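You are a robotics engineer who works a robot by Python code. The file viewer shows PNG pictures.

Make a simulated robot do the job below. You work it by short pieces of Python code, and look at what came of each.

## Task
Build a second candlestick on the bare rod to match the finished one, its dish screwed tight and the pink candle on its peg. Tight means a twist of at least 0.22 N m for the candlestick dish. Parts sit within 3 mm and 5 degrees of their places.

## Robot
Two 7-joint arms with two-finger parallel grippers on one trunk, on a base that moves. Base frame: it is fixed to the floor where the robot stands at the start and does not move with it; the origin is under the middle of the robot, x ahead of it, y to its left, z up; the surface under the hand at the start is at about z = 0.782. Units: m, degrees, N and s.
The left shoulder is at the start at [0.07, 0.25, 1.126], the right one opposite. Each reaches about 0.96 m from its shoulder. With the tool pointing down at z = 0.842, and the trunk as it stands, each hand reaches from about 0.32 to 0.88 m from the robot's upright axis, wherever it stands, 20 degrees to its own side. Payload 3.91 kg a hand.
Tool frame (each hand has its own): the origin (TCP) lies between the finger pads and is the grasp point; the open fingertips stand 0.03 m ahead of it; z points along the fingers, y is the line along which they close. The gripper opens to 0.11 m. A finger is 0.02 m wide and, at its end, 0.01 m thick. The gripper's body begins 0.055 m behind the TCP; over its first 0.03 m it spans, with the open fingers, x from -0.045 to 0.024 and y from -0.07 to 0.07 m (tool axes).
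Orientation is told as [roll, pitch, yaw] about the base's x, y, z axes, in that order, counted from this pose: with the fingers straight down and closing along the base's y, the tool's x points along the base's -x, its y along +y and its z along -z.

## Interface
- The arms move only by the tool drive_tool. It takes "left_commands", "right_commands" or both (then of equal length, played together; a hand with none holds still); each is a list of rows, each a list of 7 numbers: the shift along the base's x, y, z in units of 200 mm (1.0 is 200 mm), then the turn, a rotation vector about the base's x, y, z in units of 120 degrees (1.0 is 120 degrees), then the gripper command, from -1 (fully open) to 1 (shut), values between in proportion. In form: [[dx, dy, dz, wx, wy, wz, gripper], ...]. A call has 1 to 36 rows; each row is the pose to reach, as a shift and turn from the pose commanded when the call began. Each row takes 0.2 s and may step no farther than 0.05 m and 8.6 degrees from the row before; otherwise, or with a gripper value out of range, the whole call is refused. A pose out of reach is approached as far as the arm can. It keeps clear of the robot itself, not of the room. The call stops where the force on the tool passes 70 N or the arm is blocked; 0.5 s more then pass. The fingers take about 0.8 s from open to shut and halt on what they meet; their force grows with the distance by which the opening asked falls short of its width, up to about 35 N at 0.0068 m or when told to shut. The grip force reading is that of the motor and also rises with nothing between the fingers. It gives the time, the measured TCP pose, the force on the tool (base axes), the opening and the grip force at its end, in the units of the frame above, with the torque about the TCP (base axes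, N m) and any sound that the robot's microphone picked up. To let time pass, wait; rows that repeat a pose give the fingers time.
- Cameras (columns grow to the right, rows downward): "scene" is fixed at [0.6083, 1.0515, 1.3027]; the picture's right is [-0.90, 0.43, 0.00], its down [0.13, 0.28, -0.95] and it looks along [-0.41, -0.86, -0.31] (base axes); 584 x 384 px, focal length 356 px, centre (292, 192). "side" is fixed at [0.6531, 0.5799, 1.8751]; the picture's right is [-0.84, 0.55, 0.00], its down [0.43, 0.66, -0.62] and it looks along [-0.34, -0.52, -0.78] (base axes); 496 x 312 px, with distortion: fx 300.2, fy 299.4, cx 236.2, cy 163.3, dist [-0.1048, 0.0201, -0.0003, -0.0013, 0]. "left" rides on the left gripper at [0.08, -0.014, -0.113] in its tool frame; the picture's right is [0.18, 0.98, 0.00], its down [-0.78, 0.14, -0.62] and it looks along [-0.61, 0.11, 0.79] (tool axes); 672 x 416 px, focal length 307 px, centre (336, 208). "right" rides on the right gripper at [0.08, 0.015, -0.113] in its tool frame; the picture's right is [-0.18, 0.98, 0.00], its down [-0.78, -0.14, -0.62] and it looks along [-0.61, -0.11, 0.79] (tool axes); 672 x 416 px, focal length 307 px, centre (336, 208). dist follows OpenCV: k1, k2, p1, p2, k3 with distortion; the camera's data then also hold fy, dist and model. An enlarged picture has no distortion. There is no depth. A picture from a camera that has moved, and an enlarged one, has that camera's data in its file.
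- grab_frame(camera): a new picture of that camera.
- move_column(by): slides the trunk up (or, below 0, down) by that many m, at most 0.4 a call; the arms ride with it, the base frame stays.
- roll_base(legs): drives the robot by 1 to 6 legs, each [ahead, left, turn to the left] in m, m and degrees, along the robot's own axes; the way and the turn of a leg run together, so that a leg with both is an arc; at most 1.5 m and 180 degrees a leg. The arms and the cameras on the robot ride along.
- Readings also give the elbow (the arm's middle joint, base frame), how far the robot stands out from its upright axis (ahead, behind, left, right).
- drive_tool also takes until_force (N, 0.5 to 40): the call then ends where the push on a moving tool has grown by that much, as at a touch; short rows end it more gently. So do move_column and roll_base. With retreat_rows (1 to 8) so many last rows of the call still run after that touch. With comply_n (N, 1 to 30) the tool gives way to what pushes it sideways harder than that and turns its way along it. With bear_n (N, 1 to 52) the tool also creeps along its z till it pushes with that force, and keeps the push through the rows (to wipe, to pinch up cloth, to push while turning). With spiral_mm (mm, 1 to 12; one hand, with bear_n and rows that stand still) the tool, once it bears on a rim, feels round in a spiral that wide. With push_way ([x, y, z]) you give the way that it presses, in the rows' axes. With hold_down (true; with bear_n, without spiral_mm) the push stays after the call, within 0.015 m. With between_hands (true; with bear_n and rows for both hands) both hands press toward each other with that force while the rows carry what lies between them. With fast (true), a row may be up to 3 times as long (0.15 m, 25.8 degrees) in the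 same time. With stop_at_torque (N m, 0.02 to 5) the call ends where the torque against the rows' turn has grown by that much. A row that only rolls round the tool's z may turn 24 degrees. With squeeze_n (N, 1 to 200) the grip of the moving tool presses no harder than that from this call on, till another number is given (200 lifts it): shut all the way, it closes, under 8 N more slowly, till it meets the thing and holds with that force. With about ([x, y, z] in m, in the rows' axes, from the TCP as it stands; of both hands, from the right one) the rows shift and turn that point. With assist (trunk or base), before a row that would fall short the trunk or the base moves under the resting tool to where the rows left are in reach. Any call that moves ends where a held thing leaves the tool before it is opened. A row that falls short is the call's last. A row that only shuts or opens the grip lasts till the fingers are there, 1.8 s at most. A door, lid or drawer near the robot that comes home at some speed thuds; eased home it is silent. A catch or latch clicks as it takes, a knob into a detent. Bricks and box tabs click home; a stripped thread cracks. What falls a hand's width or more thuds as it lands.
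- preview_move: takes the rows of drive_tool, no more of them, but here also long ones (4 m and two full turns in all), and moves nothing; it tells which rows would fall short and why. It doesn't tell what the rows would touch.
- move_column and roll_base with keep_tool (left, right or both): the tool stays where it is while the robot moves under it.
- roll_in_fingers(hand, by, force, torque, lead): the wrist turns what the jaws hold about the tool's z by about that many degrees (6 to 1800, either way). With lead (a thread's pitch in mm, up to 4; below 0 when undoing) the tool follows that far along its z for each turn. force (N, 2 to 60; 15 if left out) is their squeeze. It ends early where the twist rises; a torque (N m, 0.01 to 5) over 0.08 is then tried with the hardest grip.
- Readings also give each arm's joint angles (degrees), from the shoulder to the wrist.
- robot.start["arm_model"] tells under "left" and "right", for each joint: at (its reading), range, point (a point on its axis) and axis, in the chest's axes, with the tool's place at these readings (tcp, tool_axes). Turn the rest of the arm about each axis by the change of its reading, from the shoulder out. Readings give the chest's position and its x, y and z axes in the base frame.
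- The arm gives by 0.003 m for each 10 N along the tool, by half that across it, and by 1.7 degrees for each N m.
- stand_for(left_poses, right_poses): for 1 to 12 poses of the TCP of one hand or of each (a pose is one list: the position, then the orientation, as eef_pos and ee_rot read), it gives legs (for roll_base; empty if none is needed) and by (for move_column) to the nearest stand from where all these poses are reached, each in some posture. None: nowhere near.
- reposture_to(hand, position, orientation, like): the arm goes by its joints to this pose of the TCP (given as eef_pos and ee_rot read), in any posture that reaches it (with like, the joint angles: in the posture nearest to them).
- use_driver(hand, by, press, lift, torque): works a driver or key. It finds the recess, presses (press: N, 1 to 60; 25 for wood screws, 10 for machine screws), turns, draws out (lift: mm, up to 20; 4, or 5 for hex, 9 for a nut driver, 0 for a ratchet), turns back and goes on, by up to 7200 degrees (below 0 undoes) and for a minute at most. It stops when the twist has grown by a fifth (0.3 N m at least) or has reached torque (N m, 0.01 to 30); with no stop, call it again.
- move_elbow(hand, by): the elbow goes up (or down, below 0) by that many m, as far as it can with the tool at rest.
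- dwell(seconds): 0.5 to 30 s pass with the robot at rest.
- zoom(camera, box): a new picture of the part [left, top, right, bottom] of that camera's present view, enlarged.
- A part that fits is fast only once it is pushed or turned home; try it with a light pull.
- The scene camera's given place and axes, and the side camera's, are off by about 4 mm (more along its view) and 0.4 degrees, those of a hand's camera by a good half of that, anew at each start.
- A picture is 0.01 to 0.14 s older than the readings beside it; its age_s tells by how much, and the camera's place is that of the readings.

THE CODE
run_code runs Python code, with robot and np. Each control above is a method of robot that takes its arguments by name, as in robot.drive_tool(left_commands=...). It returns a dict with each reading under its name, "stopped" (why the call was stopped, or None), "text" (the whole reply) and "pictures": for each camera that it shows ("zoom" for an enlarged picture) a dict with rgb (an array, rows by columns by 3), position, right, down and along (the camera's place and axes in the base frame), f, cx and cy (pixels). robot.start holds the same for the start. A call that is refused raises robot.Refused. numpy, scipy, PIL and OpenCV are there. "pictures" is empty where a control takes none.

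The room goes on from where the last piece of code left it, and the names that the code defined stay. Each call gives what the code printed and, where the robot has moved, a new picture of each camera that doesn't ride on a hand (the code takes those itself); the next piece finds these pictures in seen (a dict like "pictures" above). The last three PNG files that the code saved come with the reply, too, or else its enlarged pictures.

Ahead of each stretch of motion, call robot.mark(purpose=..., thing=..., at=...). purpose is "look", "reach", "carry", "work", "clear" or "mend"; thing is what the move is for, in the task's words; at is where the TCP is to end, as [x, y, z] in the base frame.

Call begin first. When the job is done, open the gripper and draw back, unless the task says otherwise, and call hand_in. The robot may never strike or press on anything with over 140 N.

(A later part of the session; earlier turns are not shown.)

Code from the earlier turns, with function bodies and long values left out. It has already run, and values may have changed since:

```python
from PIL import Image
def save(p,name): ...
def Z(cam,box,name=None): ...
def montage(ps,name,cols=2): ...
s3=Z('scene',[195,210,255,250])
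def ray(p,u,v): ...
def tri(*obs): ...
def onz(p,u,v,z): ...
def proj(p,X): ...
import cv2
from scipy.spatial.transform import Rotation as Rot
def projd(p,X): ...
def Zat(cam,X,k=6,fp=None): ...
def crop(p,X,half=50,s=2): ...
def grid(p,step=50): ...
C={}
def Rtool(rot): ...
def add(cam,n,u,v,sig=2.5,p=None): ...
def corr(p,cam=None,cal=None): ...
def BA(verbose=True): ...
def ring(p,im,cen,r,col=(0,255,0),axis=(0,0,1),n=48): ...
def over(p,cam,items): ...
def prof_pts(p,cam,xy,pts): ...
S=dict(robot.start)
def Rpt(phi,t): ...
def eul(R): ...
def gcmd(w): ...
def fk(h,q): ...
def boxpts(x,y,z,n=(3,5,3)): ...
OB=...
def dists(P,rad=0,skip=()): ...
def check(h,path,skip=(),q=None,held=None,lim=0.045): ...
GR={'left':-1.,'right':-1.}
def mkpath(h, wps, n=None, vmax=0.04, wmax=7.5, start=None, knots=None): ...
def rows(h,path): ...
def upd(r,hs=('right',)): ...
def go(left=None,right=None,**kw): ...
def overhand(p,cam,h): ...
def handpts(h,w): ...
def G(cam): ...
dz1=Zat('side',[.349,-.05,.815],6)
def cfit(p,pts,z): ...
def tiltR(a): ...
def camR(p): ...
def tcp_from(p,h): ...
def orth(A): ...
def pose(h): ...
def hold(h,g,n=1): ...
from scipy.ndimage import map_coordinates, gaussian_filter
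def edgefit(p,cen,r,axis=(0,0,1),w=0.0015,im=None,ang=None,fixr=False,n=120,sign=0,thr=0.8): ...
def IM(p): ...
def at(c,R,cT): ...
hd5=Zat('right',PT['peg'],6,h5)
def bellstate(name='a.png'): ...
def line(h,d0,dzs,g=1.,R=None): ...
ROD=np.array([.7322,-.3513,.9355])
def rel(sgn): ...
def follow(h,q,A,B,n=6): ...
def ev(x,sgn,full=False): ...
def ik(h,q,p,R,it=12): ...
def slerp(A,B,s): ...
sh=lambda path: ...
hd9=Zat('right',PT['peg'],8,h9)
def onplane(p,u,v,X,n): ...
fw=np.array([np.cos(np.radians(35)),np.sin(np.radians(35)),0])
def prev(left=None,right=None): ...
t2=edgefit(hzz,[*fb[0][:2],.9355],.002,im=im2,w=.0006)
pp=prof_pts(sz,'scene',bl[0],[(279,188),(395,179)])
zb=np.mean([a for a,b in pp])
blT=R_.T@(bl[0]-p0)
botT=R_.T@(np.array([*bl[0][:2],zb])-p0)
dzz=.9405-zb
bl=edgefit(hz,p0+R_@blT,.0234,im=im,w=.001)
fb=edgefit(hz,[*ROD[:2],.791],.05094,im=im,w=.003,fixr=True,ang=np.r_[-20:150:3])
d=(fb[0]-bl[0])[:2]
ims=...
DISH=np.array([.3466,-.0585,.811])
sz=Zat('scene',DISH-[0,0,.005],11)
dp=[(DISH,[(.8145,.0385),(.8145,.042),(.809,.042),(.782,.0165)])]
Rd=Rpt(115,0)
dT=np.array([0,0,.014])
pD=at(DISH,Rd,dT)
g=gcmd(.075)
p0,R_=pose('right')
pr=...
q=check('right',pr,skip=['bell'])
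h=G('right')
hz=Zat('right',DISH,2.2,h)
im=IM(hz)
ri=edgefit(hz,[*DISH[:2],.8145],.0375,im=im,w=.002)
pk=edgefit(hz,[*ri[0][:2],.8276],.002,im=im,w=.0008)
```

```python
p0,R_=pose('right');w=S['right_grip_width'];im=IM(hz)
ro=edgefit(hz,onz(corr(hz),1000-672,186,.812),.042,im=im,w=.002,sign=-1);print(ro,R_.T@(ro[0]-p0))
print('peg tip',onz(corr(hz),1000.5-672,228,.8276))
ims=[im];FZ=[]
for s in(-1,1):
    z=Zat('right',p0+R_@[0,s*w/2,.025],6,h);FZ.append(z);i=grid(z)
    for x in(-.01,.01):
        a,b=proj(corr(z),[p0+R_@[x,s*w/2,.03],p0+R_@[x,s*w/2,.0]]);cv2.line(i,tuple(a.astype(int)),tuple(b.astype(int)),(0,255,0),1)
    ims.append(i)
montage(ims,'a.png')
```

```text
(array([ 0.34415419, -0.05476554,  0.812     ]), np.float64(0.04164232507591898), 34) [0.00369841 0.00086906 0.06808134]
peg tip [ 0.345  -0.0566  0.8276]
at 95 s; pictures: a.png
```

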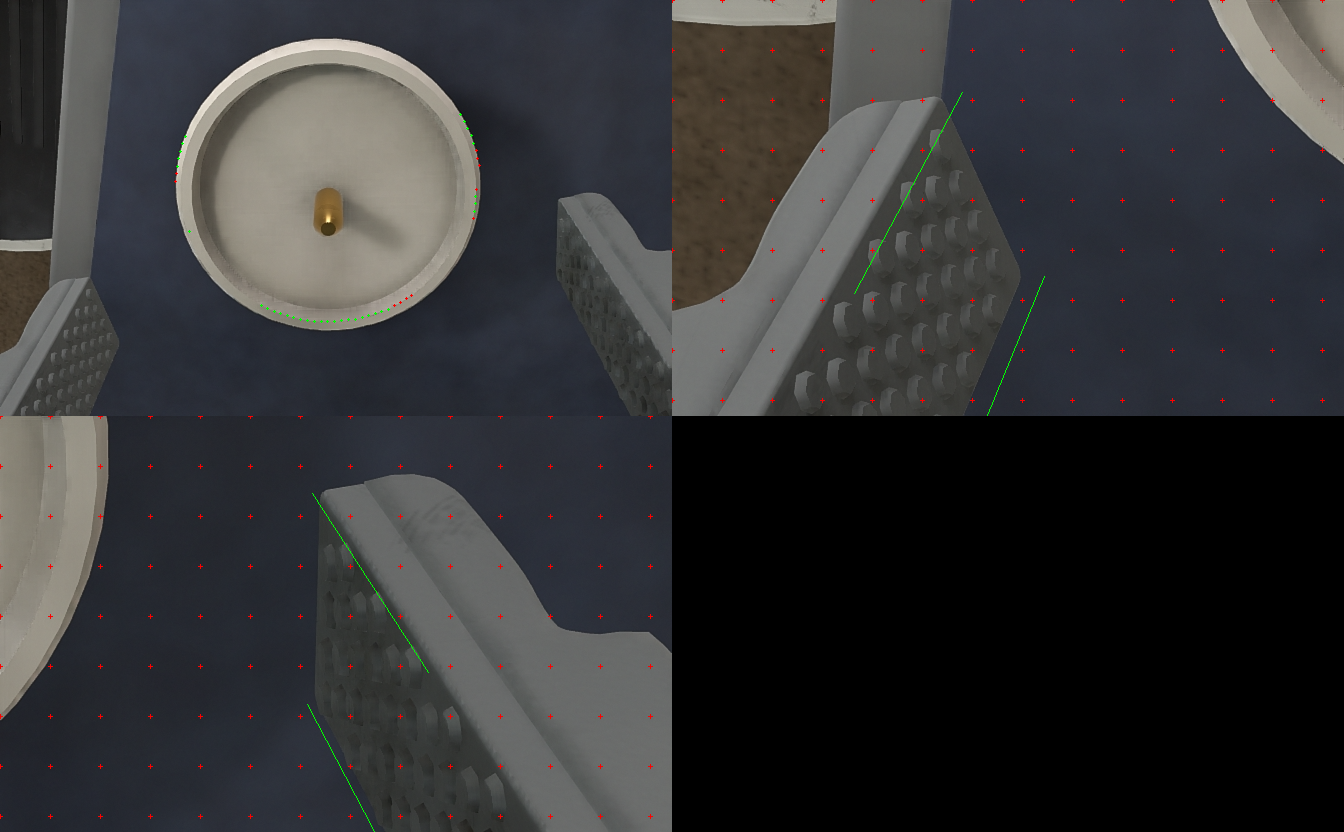

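```python
cs=[R_.T@(onplane(z,u,v,p0+R_@[0,0,.03],R_[:,2])-p0) for z,u,v in[(FZ[0],941-672,95),(FZ[0],1021-672,275),(FZ[1],321,74),(FZ[1],315,279)]]
print((np.array(cs)*1000).round(1));off=np.mean(cs,0)*[1,1,0];print('axis offset',off)
def silfit(p,cen,r,im=None,w=.003,ang=None):
    q=corr(p);g=gaussian_filter(IM(p).astype(float)[:,:,0],.7);E=[];s=np.linspace(w,-w,121)
    for a in np.radians(np.arange(0,360,3) if ang is None else ang):
        u=np.array([np.cos(a),np.sin(a),0]);uv=proj(q,cen+np.outer(r+s,u));I=map_coordinates(g,[uv[:,1],uv[:,0]],order=1)
        if 15<I[0]<75 and I.max()>100: E.append(uv[np.argmax(I>(I[0]+min(I.max(),150))/2)])
    if im is not None:
        for u,v in E: cv2.circle(im,(int(u),int(v)),1,(0,255,0),-1)
    return cfit(p,E,cen[2])
sf=silfit(hz,onz(corr(hz),328,186,.812),.042);print(sf)
ri=edgefit(hz,[*sf[:2],.8145],.0375,w=.0008);print(ri)
DISH=np.array([*sf[:2],.8115]);pD=at(DISH,Rd,dT+off)
go(right=mkpath('right',[(pD,Rd,gcmd(.104))],n=6))
h=G('right');hz=Zat('right',DISH,1.7,h);im=IM(hz);p0,R_=pose('right')
sf=silfit(hz,np.array([*sf[:2],.812]),.042,im);print(sf,R_.T@(np.array([*sf[:2],.812])-p0)-off,p0)
montage([im,Zat('scene',DISH+[0,0,.01],9)],'a.png')
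```

```text
[[ 10.2 -55.6  30. ]
 [ -9.5 -55.8  30. ]
 [ 10.2  54.2  30. ]
 [ -9.1  54.2  30. ]]
axis offset [ 0.0004251  -0.00072579  0.        ]
[ 0.3448 -0.057   0.0426]
(array([ 0.34490918, -0.05694589,  0.8145    ]), np.float64(0.037933312335870675), 102)
t 96.6 stopped: None {"right joints allow a turn about the tool's z of": [190.0, -170.0]}
right eef_pos=[0.3471, -0.0569, 0.8264] ee_rot=[0.0, 0.3, -64.8] force=[-0.2, -0.4, -0.6] wrist_torque=[-0.01, 0.0, 0.0] grip_width=0.1042 grasp_force=0.0 joint angles=[89.8, 0.4, -106.7, 113.2, -97.3, 74.5, -1.3] elbow=[0.4691, -0.3911, 1.1206]
[ 0.3466 -0.0576  0.0432] [ 0.00045513 -0.00072324  0.01437849] [ 0.34827821 -0.05783942  0.82637851]
at 97 s; pictures: scene, side, a.png
```

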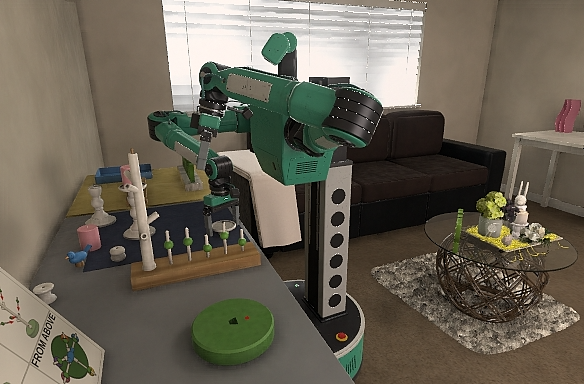

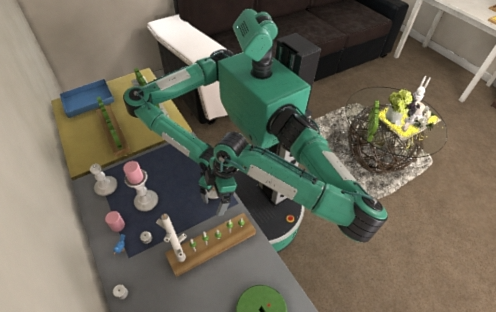

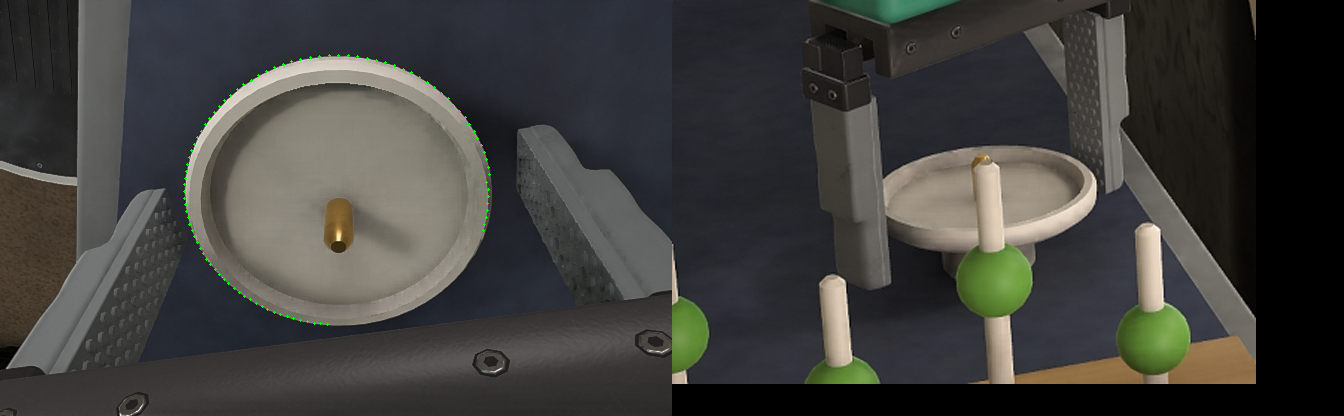

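```python
go(right=hold('right',1.),squeeze_n=7)
h=G('right');hz=Zat('right',DISH,1.7,h);im=IM(hz);p0,R_=pose('right')
sf=silfit(hz,np.array([*sf[:2],.812]),.043);ri=edgefit(hz,[*sf[:2],.8145],.0382,w=.001,im=im);print(sf,ri,R_.T@(ri[0]-p0)-off)
riT=R_.T@(ri[0]-p0);upT=R_.T@np.array([0,0,1.]);botT=riT-upT*.0325
Rs=Rpt(190,0);Rs=tiltR(Rs@upT).T@Rs;pS=at(ROD+[0,0,.014],Rs,botT)
pr=mkpath('right',[(p0+[.004,-.008,.055],slerp(R_,Rs,.03),1),([.47,-.26,.985],slerp(R_,Rs,.45),1),([.61,-.35,1.015],slerp(R_,Rs,.8),1),(pS,Rs,1)],vmax=.038)
check('right',pr,skip=['dish'],held=(riT,.045));prev(right=pr)
montage([im,Zat('scene',DISH+[0,0,.01],9)],'a.png')
```

```text
t 98.4 stopped: None {'left_mean force': [0.25, -0.09, -0.02], 'right_mean force': [0.01, -0.01, 0.11], "right joints allow a turn about the tool's z of": [190.0, -170.0]}
right eef_pos=[0.3475, -0.0567, 0.8281] ee_rot=[-0.1, 0.4, -64.7] force=[-1.2, -0.2, -0.3] wrist_torque=[-0.01, -0.03, 0.0] grip_width=0.0841 grasp_force=6.2 joint angles=[89.8, 0.4, -106.6, 113.2, -97.1, 74.5, -1.5] elbow=[0.4753, -0.3941, 1.1204]
[ 0.3459 -0.0568  0.0431] (array([ 0.34602673, -0.05667072,  0.8145    ]), np.float64(0.03802127682633348), 103) [ 7.79769997e-04 -2.72508089e-05  1.13758465e-02]
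right rows 25 q_end [  97.   27.  -95.   66.  -83.   91. -151.] elbow [ 0.43 -0.57  1.17] ikerr 0.0002 | near: [('held', 'table', -10, 0), ('held', 'rod', 1, 24), ('held', 'bell', 11, 24), ('fing', 'table', 17, 0), ('fing', 'rod', 31, 24), ('fing', 'bell', 37, 24)]
preview: every row is in reach
at 98 s; pictures: scene, side, a.png
```

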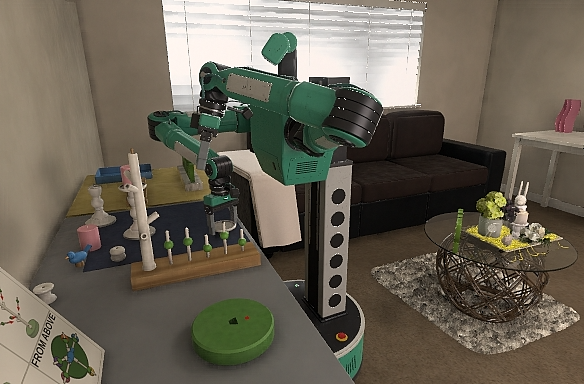

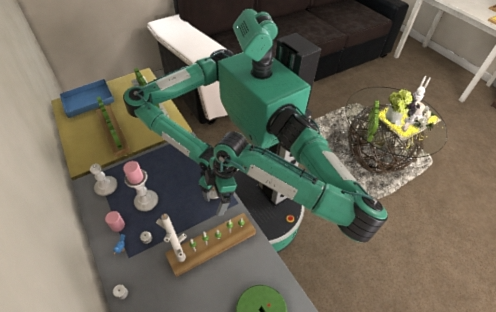

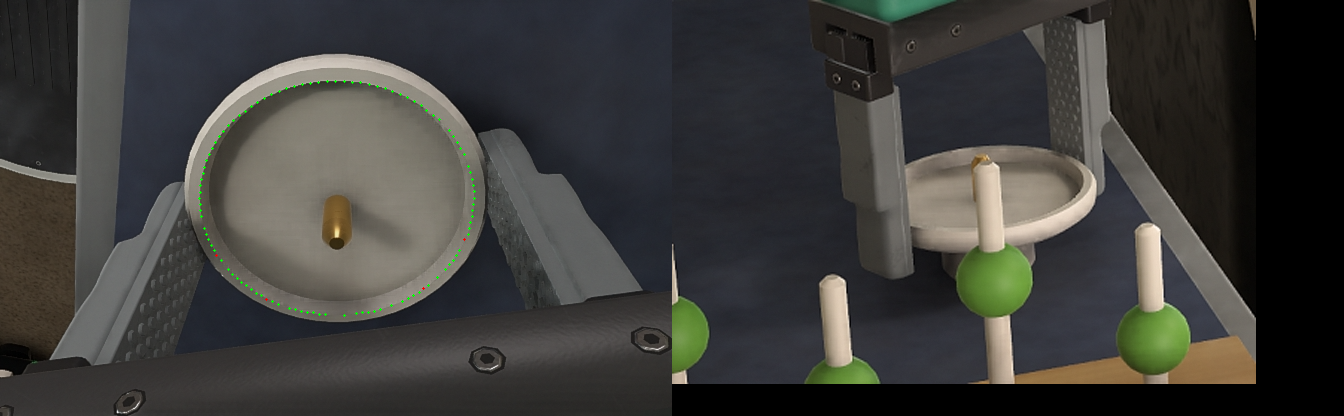

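```python
robot.mark(purpose='carry',thing='candlestick dish onto the rod',at=(pS-[0,0,.015]).tolist())
go(right=pr,squeeze_n=15);OB.pop('dish')
def dishstate(name='a.png',k=16):
    h=G('right');p0,R_=pose('right');hz=Zat('right',p0+R_@(riT+[.02,0,0]),1.6,h);im=IM(hz)
    ri=edgefit(hz,p0+R_@riT,.038,w=.001,im=im);hf=Zat('right',[*ROD[:2],.791],3,h);im2=IM(hf)
    fb=edgefit(hf,[*ROD[:2],.791],.05094,im=im2,w=.004,fixr=True,ang=np.r_[-10:190:3])
    print('rim',ri,'in tool',(R_.T@(ri[0]-p0)-off).round(4),'\nfoot',fb,'\noffset',(fb[0]-ri[0])[:2].round(4),'bot',(p0+R_@botT).round(4),'up',(R_@upT).round(4))
    sz=Zat('scene',ROD+[0,0,.015],k);sd=Zat('side',ROD+[0,0,.015],12)
    montage([im,im2,grid(sz),grid(sd)],name);return ri,fb,sz,sd
ri,fb,sz,sd=dishstate()
```

```text
t 103.7 stopped: None {"right joints allow a turn about the tool's z of": [320.0, -20.0]}
right eef_pos=[0.7331, -0.3484, 0.9949] ee_rot=[-0.1, 0.7, 9.9] force=[0.8, 0.1, -0.6] wrist_torque=[0.05, 0.04, -0.02] grip_width=0.0839 grasp_force=12.7 joint angles=[97.6, 26.5, -94.3, 66.4, -83.3, 92.2, -150.2] elbow=[0.4327, -0.5743, 1.1721]
rim (array([ 0.73207287, -0.35098553,  0.9828291 ]), np.float64(0.03795582609316632), 107) in tool [ 0.0008 -0.0001  0.0114] 
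foot (array([ 0.73161267, -0.35361131,  0.791     ]), 0.05094, 67) 
offset [-0.0005 -0.0026] bot [ 0.732  -0.351   0.9503] up [0.0022 0.0023 1.    ]
at 104 s; pictures: scene, side, a.png
```

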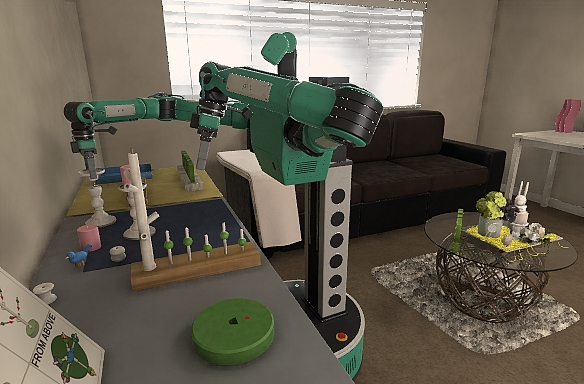

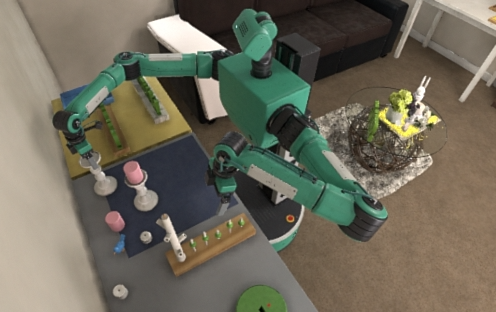

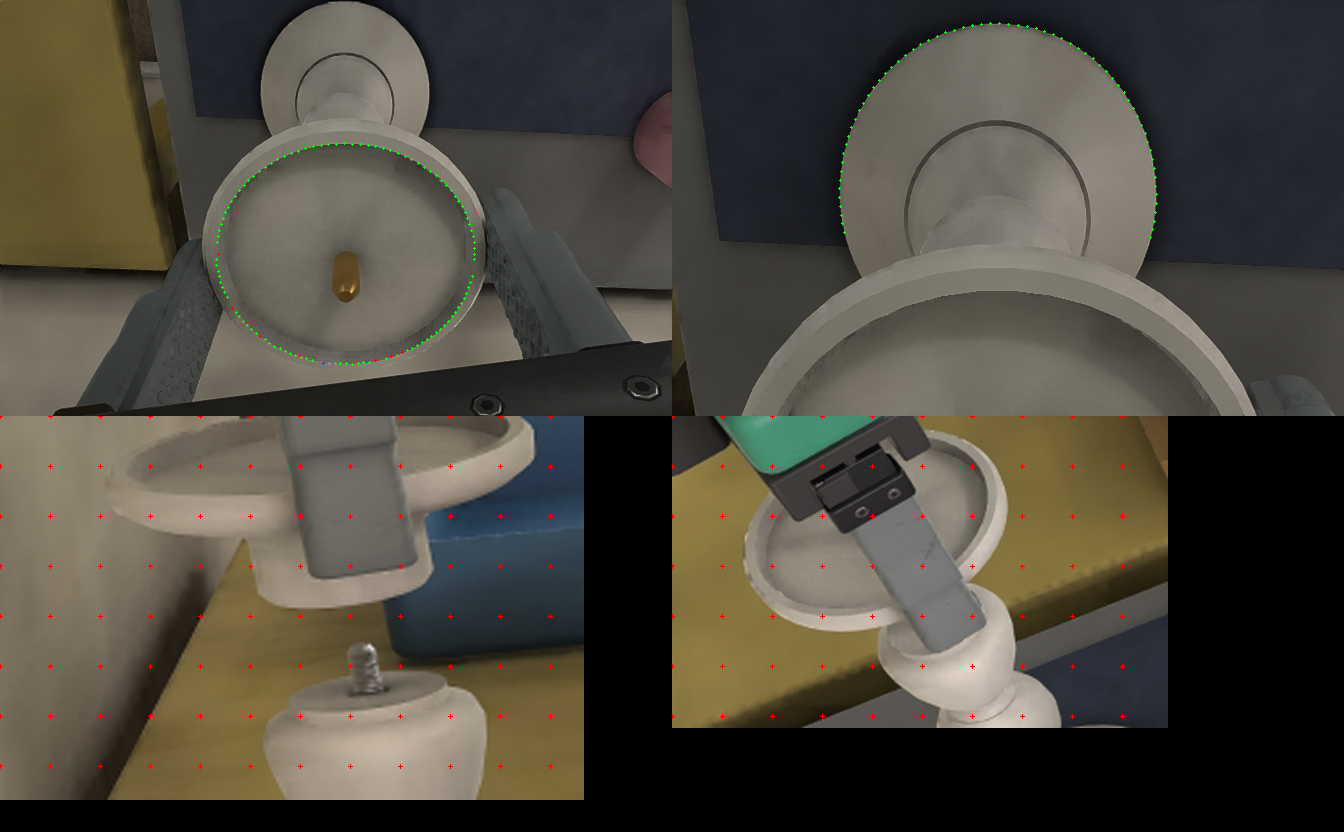

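```python
def lat(p,X,u,v):
    o,d=ray(corr(p),u,v);n=np.array([-d[1],d[0]]);n/=np.linalg.norm(n);t=((X[:2]-o[:2])@d[:2])/(d[:2]@d[:2]);Y=o+t*d
    return round(float((Y-X)[:2]@n)*1000,2),round(float(Y[2]),4),n.round(2)
print('scene boss',lat(sz,ROD,345,162),'rim',lat(sz,ROD,321,52),'tip',lat(sz,ROD,361,229),'vase top',lat(sz,ROD,367,275))
print('side dish',lat(sd,ROD,875.5-672,531-416),'vase belly',lat(sd,ROD,947-672,640-416))
print('side tip earlier',lat(C['side','rodtop'],ROD,71,103))
zz=Zat('scene',ROD,40);save(zz,'a.png')
```

```text
scene boss (-0.02, 0.951, array([1.  , 0.09])) rim (0.61, 0.9768, array([1.  , 0.09])) tip (-0.67, 0.9351, array([1.  , 0.09])) vase top (-0.15, 0.9242, array([1.  , 0.09]))
side dish (1.24, 0.9763, array([1.  , 0.09])) vase belly (0.0, 0.914, array([1.  , 0.09]))
side tip earlier (-0.36, 0.9357, array([1.  , 0.09]))
at 104 s; pictures: a.png
```

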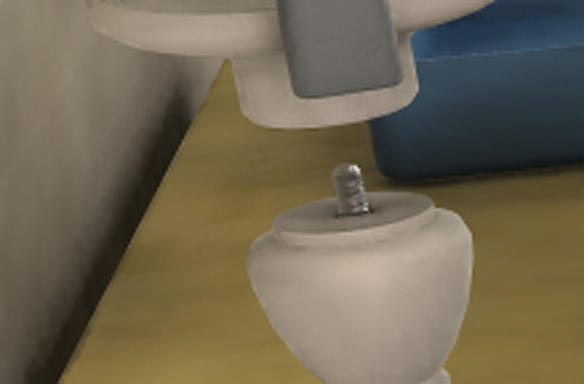

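```python
z_before=pose('right')[0][2]
go(right=line('right',[-.0005,-.0024],[-.004,-.008,-.011,-.013,-.0145,-.016,-.017,-.018,-.019,-.020,-.021,-.022]),until_force=2.5)
print('went down',z_before-pose('right')[0][2])
ri,fb,sz,sd=dishstate()
```

```text
t 106.9 stopped: stopped in row 12 (right hand): the force on the tool changed by as much as was asked; the commanded pose now lies on the row's line, as far along as the tool got {"right joints allow a turn about the tool's z of": [320.0, -20.0], 'stopped in row 12 (right hand)': "the force on the tool changed by as much as was asked; the commanded pose now lies on the row's line, as far along as the tool got"}
right eef_pos=[0.7327, -0.3512, 0.9744] ee_rot=[-0.1, 0.6, 9.9] force=[0.4, -0.3, -1.1] wrist_torque=[0.05, -0.01, 0.03] grip_width=0.0839 grasp_force=12.7 joint angles=[96.0, 27.1, -94.7, 67.1, -84.1, 90.5, -150.0] elbow=[0.4349, -0.5751, 1.162]
went down 0.021359121089845057
rim (array([ 0.73203481, -0.35219003,  0.96146703]), np.float64(0.03791699619569824), 107) in tool [0.001  0.     0.0114] 
foot (array([ 0.73159358, -0.35195612,  0.791     ]), 0.05094, 67) 
offset [-0.0004  0.0002] bot [ 0.7321 -0.3522  0.929 ] up [ 0.0029 -0.0016  1.    ]
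at 107 s; pictures: scene, side, a.png
```

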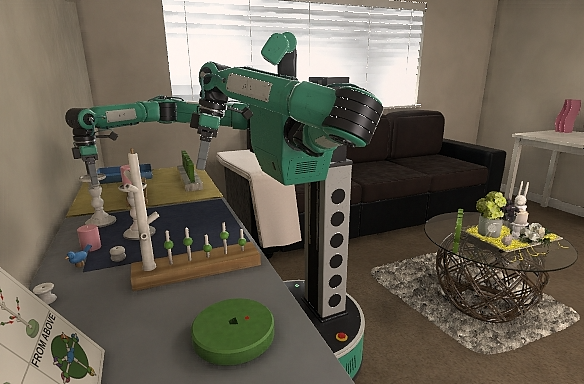

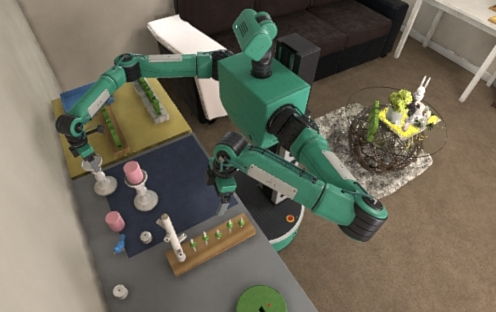

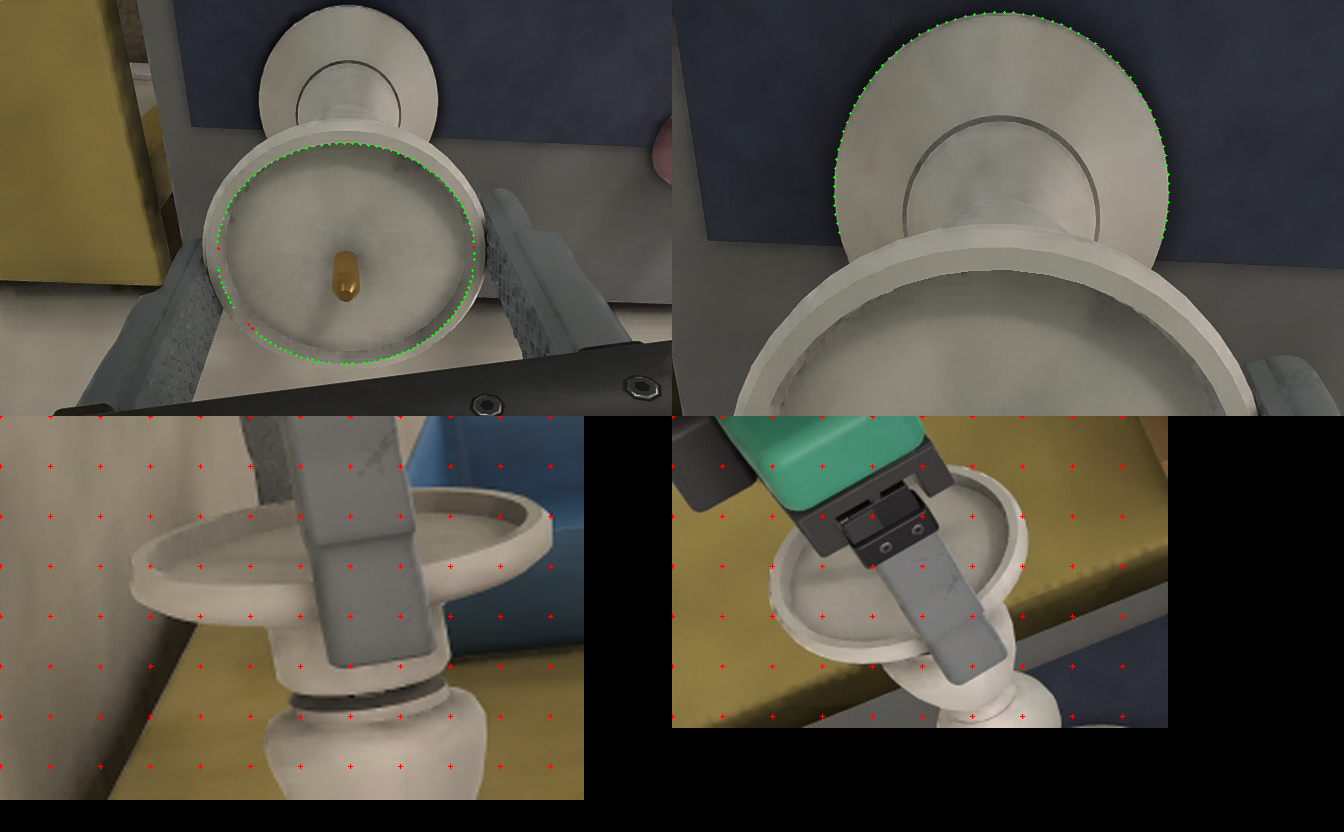

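```python
def spin(total,step,g,dz=0.,ease=True):
    n=int(np.ceil(abs(total)/step))+(2 if ease else 0);w=np.ones(n)
    if ease: w[[0,-1]]=.35;w[[1,-2]]=.7
    s=np.cumsum(w)/w.sum()
    return [[0,0,float(dz*k/.2),0,0,float(total*k/120),g] for k in s]
def gapshot(): return Zat('scene',ROD+[0,0,.005],16)
p0,R_=pose('right');ab=(R_@(botT-off));ab[2]=0;print(ab)
foot0=Zat('scene',[*ROD[:2],.81],12);gp0=gapshot()
robot.mark(purpose='work',thing='candlestick dish, screw it down',at=(p0-[0,0,.005]).tolist())
try: r=robot.drive_tool(right_commands=spin(-300,16,1.),about=ab.tolist(),bear_n=4,stop_at_torque=0.18)
except robot.Refused as ex:
    print(ex);r=robot.drive_tool(right_commands=spin(-285,8.4,1.),about=ab.tolist(),bear_n=4,stop_at_torque=0.18)
upd(r)
ri,fb,sz,sd=dishstate('b.png');gp1=gapshot();foot1=Zat('scene',[*ROD[:2],.81],12)
montage([gp0,gp1,foot0,foot1],'a.png')
```

```text
[-0.00095088 -0.00010413  0.        ]
t 111.5 stopped: None {"right joints allow a turn about the tool's z of": [20.0, -320.0]}
right eef_pos=[0.7311, -0.3517, 0.9733] ee_rot=[0.3, 0.5, 69.7] force=[-1.8, -1.9, 2.8] wrist_torque=[-0.01, 0.04, 0.03] grip_width=0.0839 grasp_force=12.6 joint angles=[98.5, 26.7, -99.5, 67.2, -80.9, 88.2, 150.0] elbow=[0.433, -0.5723, 1.1772]
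rim (array([ 0.73216162, -0.35341119,  0.96124809]), np.float64(0.03798301457810698), 100) in tool [0.0009 0.0001 0.0114] 
foot (array([ 0.73082712, -0.354215  ,  0.791     ]), 0.05094, 64) 
offset [-0.0013 -0.0008] bot [ 0.732  -0.3534  0.9287] up [0.0078 0.0019 1.    ]
at 111 s; pictures: scene, side, b.png, a.png
```

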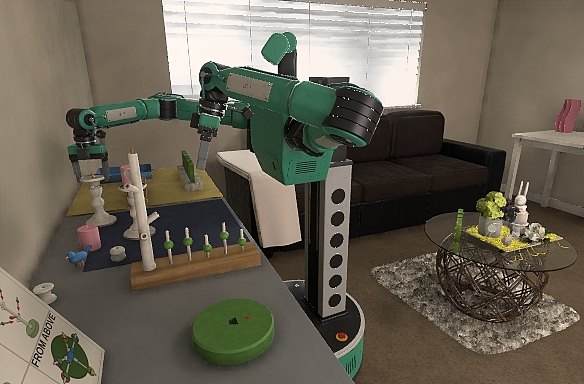

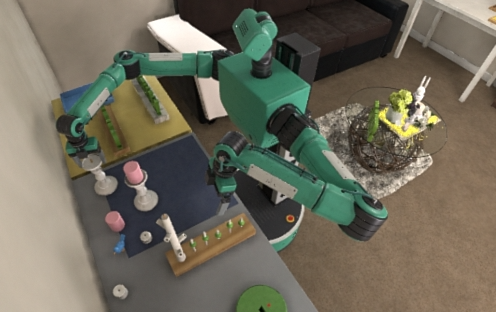

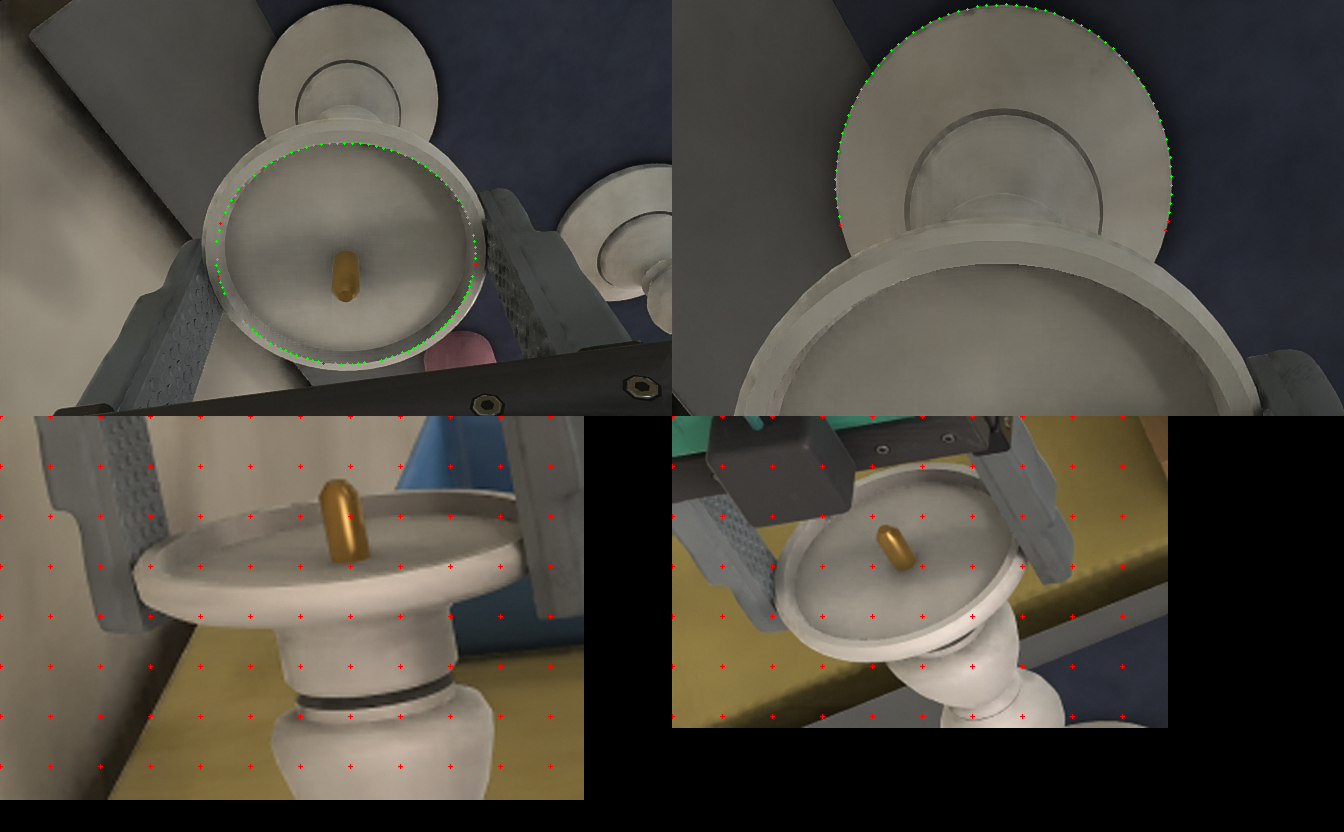

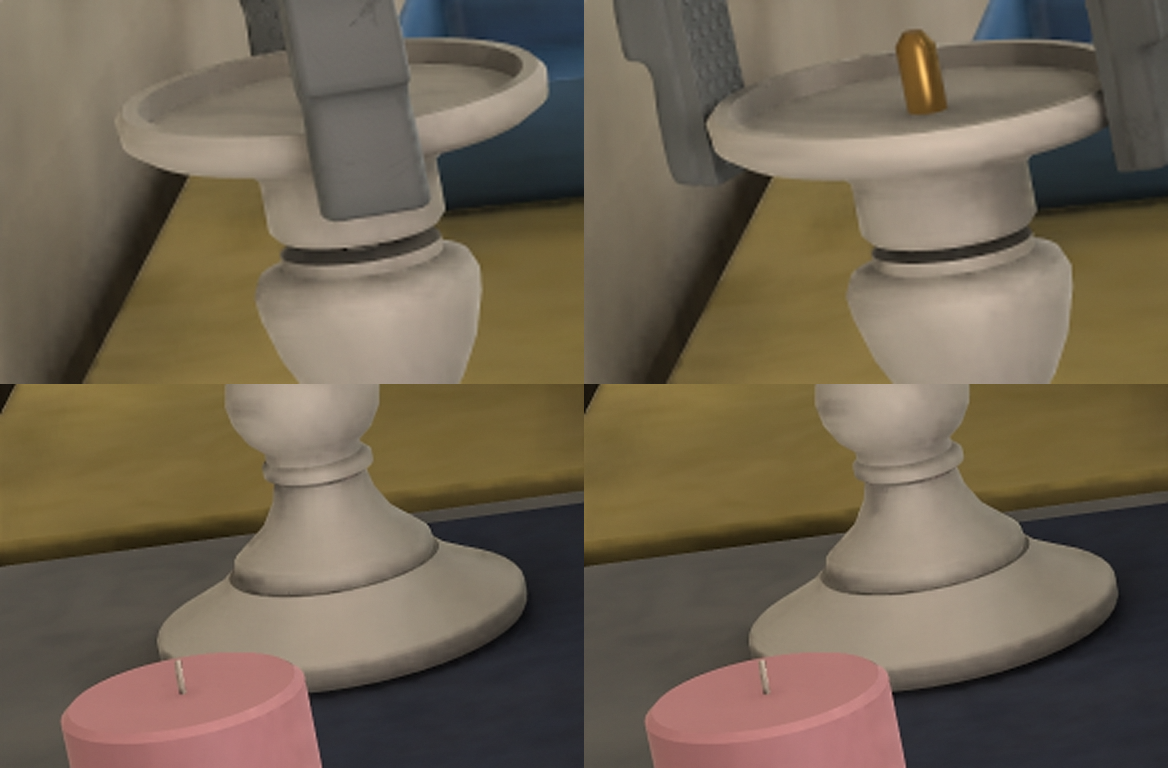

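```python
def gap(p,xy):
    q=corr(p);g=gaussian_filter(IM(p).astype(float)[:,:,0],.6);o=[]
    d=(q['position'][:2]-xy);d/=np.linalg.norm(d)
    for a in(-.4,-.2,0,.2,.4):
        e=np.array([d[0]*np.cos(a)-d[1]*np.sin(a),d[0]*np.sin(a)+d[1]*np.cos(a)]);zs=np.arange(.9225,.932,.00005)
        uv=proj(q,np.c_[np.tile(xy+e*.0165,(len(zs),1)),zs]);I=map_coordinates(g,[uv[:,1],uv[:,0]],order=1)
        o.append((I<(max(I.min(),55)+np.median(I[-30:]))/2).sum()*.05)
    return round(float(np.median(o)),2)
def footpolar():
    h=G('right');hf=Zat('right',[*ROD[:2],.795],2.8,h);fb=edgefit(hf,[*ROD[:2],.791],.05094,w=.005,fixr=True,ang=np.r_[-10:190:3])
    A,Rr_=np.meshgrid(np.radians(np.arange(0,360,.5)),np.linspace(.031,.049,50));Zz=.8064+(Rr_-.029)/(.051-.029)*(.791-.8064)
    uv=proj(corr(hf),np.c_[(fb[0][0]+Rr_*np.cos(A)).ravel(),(fb[0][1]+Rr_*np.sin(A)).ravel(),Zz.ravel()])
    I=map_coordinates(IM(hf).astype(float).mean(2),[uv[:,1],uv[:,0]],order=1).reshape(A.shape)
    x=pose('right')[1][:,0];m=np.cos(A-np.arctan2(x[1],x[0])+.18)>-.1
    return (gaussian_filter(I,1.5)-gaussian_filter(I,10))*m,fb[0]
print('gaps',gap(gp0,ROD[:2]),gap(gp1,ROD[:2]+[-.0013,-.0015]))
FP=[footpolar()];GP=[gp1]
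def windback(total=300):
    p0,R_=pose('right');h=G('right');hz=Zat('right',p0+R_@(riT+[.02,0,0]),1.6,h);ri=edgefit(hz,p0+R_@riT,.038,w=.0012)
    c=ri[0]-R_@off;phi=np.degrees(np.arctan2(R_[1,0],R_[0,0]));fix=Rot.from_matrix(Rpt(phi,0)@R_.T).as_rotvec();g=gcmd(.097)
    d=np.r_[(c-p0)[:2],0];rws=[[0,0,0,0,0,0,g]]
    for row in spin(total,21,g):
        k=row[5]*120/total;rv=(Rot.from_euler('z',total*k,degrees=True)*Rot.from_rotvec(fix*k)).as_rotvec(degrees=True)
        if rv[2]<0: rv=rv*(1-360/np.linalg.norm(rv))
        rws.append([*(d*k/.2).tolist(),*(rv/120).tolist(),g])
    print('centre by',d.round(4),'level by',np.degrees(fix).round(2))
    upd(robot.drive_tool(right_commands=rws));GR['right']=g
def dishoff():
    p0,R_=pose('right');h=G('right');hz=Zat('right',p0+R_@(riT+[.02,0,0]),1.6,h);ri=edgefit(hz,p0+R_@(off+[0,0,riT[2]]),.038,w=.0016)
    o=R_.T@(ri[0]-p0)-off;print('dish in tool',o.round(4),round(ri[1],5),ri[2]);return o
windback();o=dishoff();GP.append(gapshot())
assert np.linalg.norm(o[:2])<.0025
go(right=hold('right',1.),squeeze_n=15);o=dishoff();ab=pose('right')[1]@(o*[1,1,0]);ab[2]=0
upd(robot.drive_tool(right_commands=spin(-300,18,1.,dz=-.0008),about=ab.tolist(),bear_n=4,stop_at_torque=0.18))
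FP.append(footpolar());GP.append(gapshot());print('gap',gap(GP[-1],FP[-1][1][:2]),FP[-1][1])
montage(GP,'a.png');Image.fromarray(np.clip(128+60*np.vstack([f[0] for f in FP]),0,255).astype(np.uint8)).resize((1440,100*len(FP))).save('b.png')
```

```text
gaps 3.8 3.0
centre by [-0.0005 -0.0009  0.    ] level by [ 0.4  -0.55  0.  ]
t 116.1 stopped: None {"right joints allow a turn about the tool's z of": [320.0, -20.0]}
right eef_pos=[0.7315, -0.3512, 0.9709] ee_rot=[-0.2, 0.0, 10.1] force=[0.7, -0.4, 0.7] wrist_torque=[-0.02, -0.01, 0.03] grip_width=0.0976 grasp_force=0.0 joint angles=[94.3, 27.4, -91.6, 67.9, -87.0, 91.7, -149.5] elbow=[0.4343, -0.5741, 1.1512]
dish in tool [ 0.0009 -0.0009  0.0114] 0.03853 119
t 117.8 stopped: None {'left_mean force': [-0.31, -0.08, 0.2], 'right_mean force': [0.37, -0.44, 0.15], "right joints allow a turn about the tool's z of": [320.0, -20.0]}
right eef_pos=[0.7315, -0.3517, 0.9711] ee_rot=[-0.3, -0.3, 10.2] force=[0.4, -1.2, 0.2] wrist_torque=[-0.01, 0.01, -0.01] grip_width=0.0837 grasp_force=12.9 joint angles=[94.3, 27.6, -91.5, 68.3, -87.2, 91.4, -149.5] elbow=[0.4312, -0.5789, 1.1506]
dish in tool [ 0.0011 -0.0002  0.0114] 0.03843 115
t 122.0 stopped: None {"right joints allow a turn about the tool's z of": [20.0, -320.0]}
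right eef_pos=[0.7309, -0.3497, 0.9686] ee_rot=[-0.1, -0.2, 70.1] force=[1.2, -0.1, 4.0] wrist_torque=[0.0, 0.0, 0.03] grip_width=0.0837 grasp_force=13.1 joint angles=[94.7, 27.6, -92.6, 68.3, -86.1, 90.8, 150.4] elbow=[0.434, -0.5787, 1.1536]
gap 2.2 [ 0.73014566 -0.3541033   0.791     ]
at 122 s; pictures: scene, side, a.png, b.png
```

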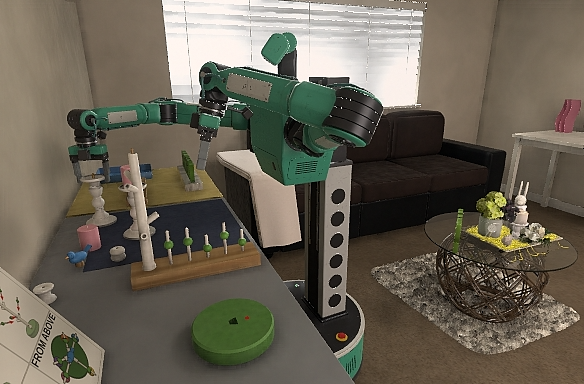

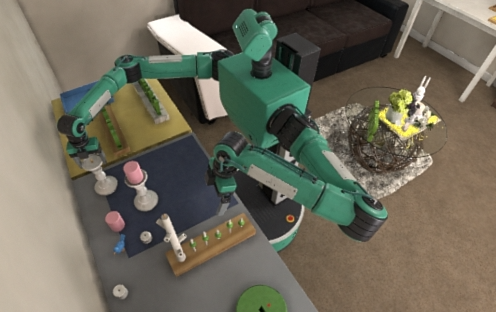

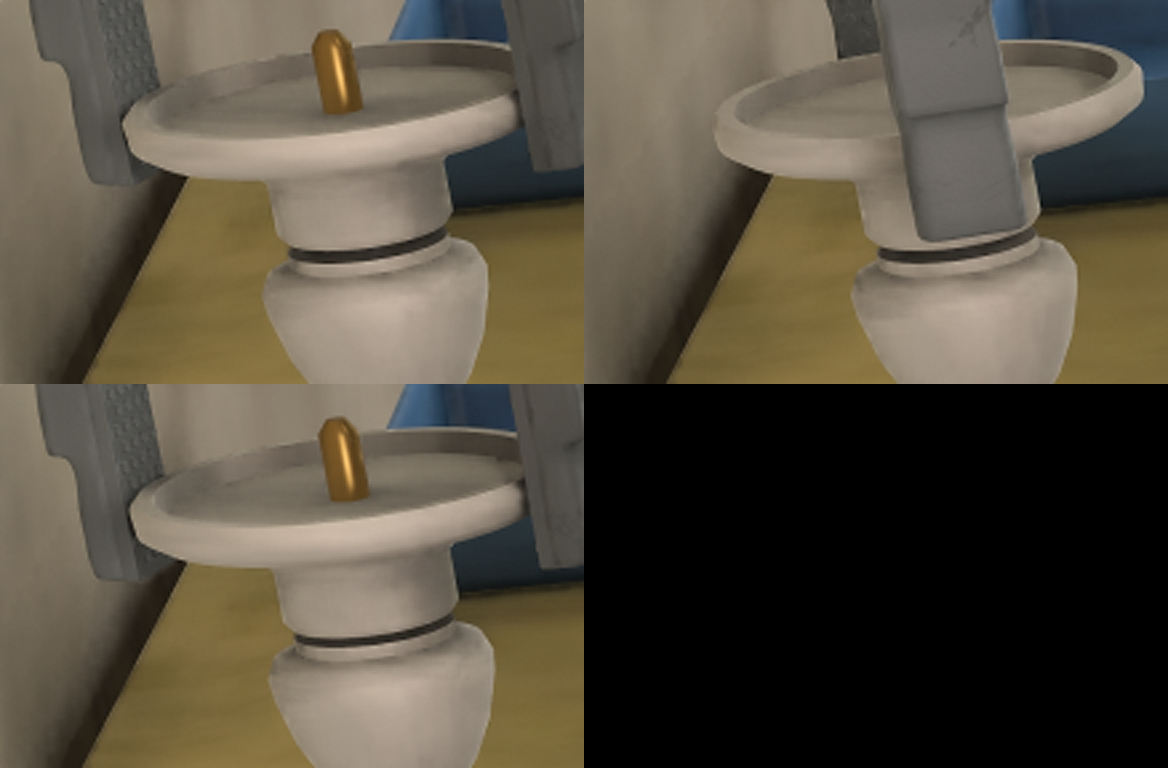

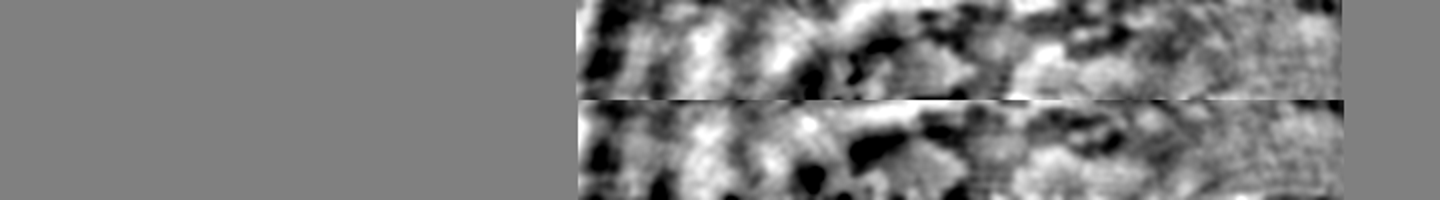

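```python
rz=[.0095]
def dishc():
    p0,R_=pose('right');h=G('right');hz=Zat('right',p0+R_@(riT+[.02,0,0]),1.6,h);ri=edgefit(hz,p0+R_@(off+[0,0,rz[0]]),.038,w=.0016)
    cp=corr(hz)['position'];c=cp+(ri[0]-cp)*.03796/ri[1];o=R_.T@(c-p0)-off;print('dish in tool',o.round(4),ri[2]);rz[0]=o[2];return o
def windback(total=300,up=.0012):
    p0,R_=pose('right');o=dishc()
    phi=np.degrees(np.arctan2(R_[1,0],R_[0,0]));Rm_=slerp(R_,Rtool(S['right_ee_rot']),.5);fix=Rot.from_matrix(Rpt(phi,0)@Rm_.T).as_rotvec()*[.7,.7,0];g=gcmd(.097)
    d=np.r_[(R_@o)[:2],up];rws=[[0,0,0,0,0,0,g]]
    for row in spin(total,21,g):
        k=row[5]*120/total;rv=(Rot.from_euler('z',total*k,degrees=True)*Rot.from_rotvec(fix*k)).as_rotvec(degrees=True)
        if rv[2]<0: rv=rv*(1-360/np.linalg.norm(rv))
        rws.append([*(d*k/.2).tolist(),*(rv/120).tolist(),g])
    upd(robot.drive_tool(right_commands=rws));GR['right']=g
GP=[GP[-1]]
for k in range(2):
    windback();o=dishc();assert np.linalg.norm(o[:2])<.003
    go(right=hold('right',1.),squeeze_n=15);o=dishc();ab=pose('right')[1]@(o*[1,1,0]);ab[2]=0
    r=upd(robot.drive_tool(right_commands=spin(-300,18,1.,dz=-.0008),about=ab.tolist(),bear_n=4,stop_at_torque=0.18))
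    FP.append(footpolar());GP.append(gapshot());gg=gap(GP[-1],FP[-1][1][:2]);print('gap',gg,FP[-1][1])
    if r['stopped'] or gg<1.0: break
def showfoot(name='b.png'): Image.fromarray(np.clip(128+60*np.vstack([f[0] for f in FP]),0,255).astype(np.uint8)).resize((1440,100*len(FP))).save(name)
montage(GP,'a.png');showfoot()
```

```text
dish in tool [ 0.002  -0.      0.0091] 112
t 126.8 stopped: None {"right joints allow a turn about the tool's z of": [320.0, -20.0]}
right eef_pos=[0.7307, -0.3529, 0.9687] ee_rot=[-0.4, -0.1, 10.0] force=[0.6, 0.6, 0.2] wrist_torque=[0.02, 0.02, 0.02] grip_width=0.0977 grasp_force=0.0 joint angles=[92.2, 27.9, -88.3, 68.6, -89.6, 93.0, -149.2] elbow=[0.4335, -0.5788, 1.1379]
dish in tool [0.0004 0.0007 0.008 ] 118
t 127.9 stopped: None {'left_mean force': [0.09, 0.11, -0.05], 'right_mean force': [-0.12, 0.66, -0.05], "right joints allow a turn about the tool's z of": [320.0, -20.0]}
right eef_pos=[0.7307, -0.3524, 0.9689] ee_rot=[-0.3, 0.0, 10.0] force=[-0.8, 1.9, 0.3] wrist_torque=[0.06, -0.02, -0.02] grip_width=0.0833 grasp_force=12.7 joint angles=[92.2, 27.8, -88.3, 68.4, -89.4, 93.2, -149.4] elbow=[0.4327, -0.5788, 1.1405]
dish in tool [ 0.0006 -0.      0.008 ] 115
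t 132.2 stopped: None {"right joints allow a turn about the tool's z of": [20.0, -320.0]}
right eef_pos=[0.7302, -0.3539, 0.9658] ee_rot=[0.0, -0.1, 70.1] force=[-2.0, -1.1, 2.7] wrist_torque=[-0.01, 0.07, 0.01] grip_width=0.0833 grasp_force=12.8 joint angles=[90.7, 28.0, -85.8, 68.7, -91.1, 94.0, 150.6] elbow=[0.4293, -0.5784, 1.133]
gap 1.4 [ 0.72669553 -0.35504213  0.791     ]
dish in tool [0.0004 0.0002 0.0072] 88
t 136.5 stopped: None {"right joints allow a turn about the tool's z of": [320.0, -20.0]}
right eef_pos=[0.7294, -0.3507, 0.9653] ee_rot=[-0.4, -0.1, 10.3] force=[-0.7, -0.3, 0.7] wrist_torque=[-0.02, 0.02, 0.0] grip_width=0.0977 grasp_force=0.0 joint angles=[90.7, 27.8, -85.9, 68.9, -91.5, 94.2, -149.3] elbow=[0.4338, -0.5782, 1.1306]
dish in tool [0.0024 0.0005 0.0041] 38
t 137.7 stopped: None {'left_mean force': [-0.13, -0.05, 0.09], 'right_mean force': [-0.04, -0.32, -0.14], "right joints allow a turn about the tool's z of": [320.0, -20.0]}
right eef_pos=[0.7297, -0.3511, 0.9652] ee_rot=[-0.3, 0.1, 10.3] force=[1.2, -0.8, 0.2] wrist_torque=[0.06, -0.04, -0.02] grip_width=0.0838 grasp_force=12.6 joint angles=[90.7, 27.7, -85.9, 68.7, -91.4, 94.3, -149.4] elbow=[0.4344, -0.5783, 1.1314]
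dish in tool [0.0006 0.0001 0.0033] 28
t 142.0 stopped: None {"right joints allow a turn about the tool's z of": [20.0, -320.0]}
right eef_pos=[0.7303, -0.3529, 0.9631] ee_rot=[-0.2, 0.1, 69.6] force=[-0.1, -1.6, 4.6] wrist_torque=[-0.03, 0.03, 0.06] grip_width=0.0838 grasp_force=12.7 joint angles=[87.7, 27.6, -80.8, 68.6, -95.2, 96.7, 151.0] elbow=[0.4359, -0.5791, 1.1123]
gap 1.0 [ 0.72776285 -0.35937187  0.791     ]
at 142 s; pictures: scene, side, a.png, b.png
```

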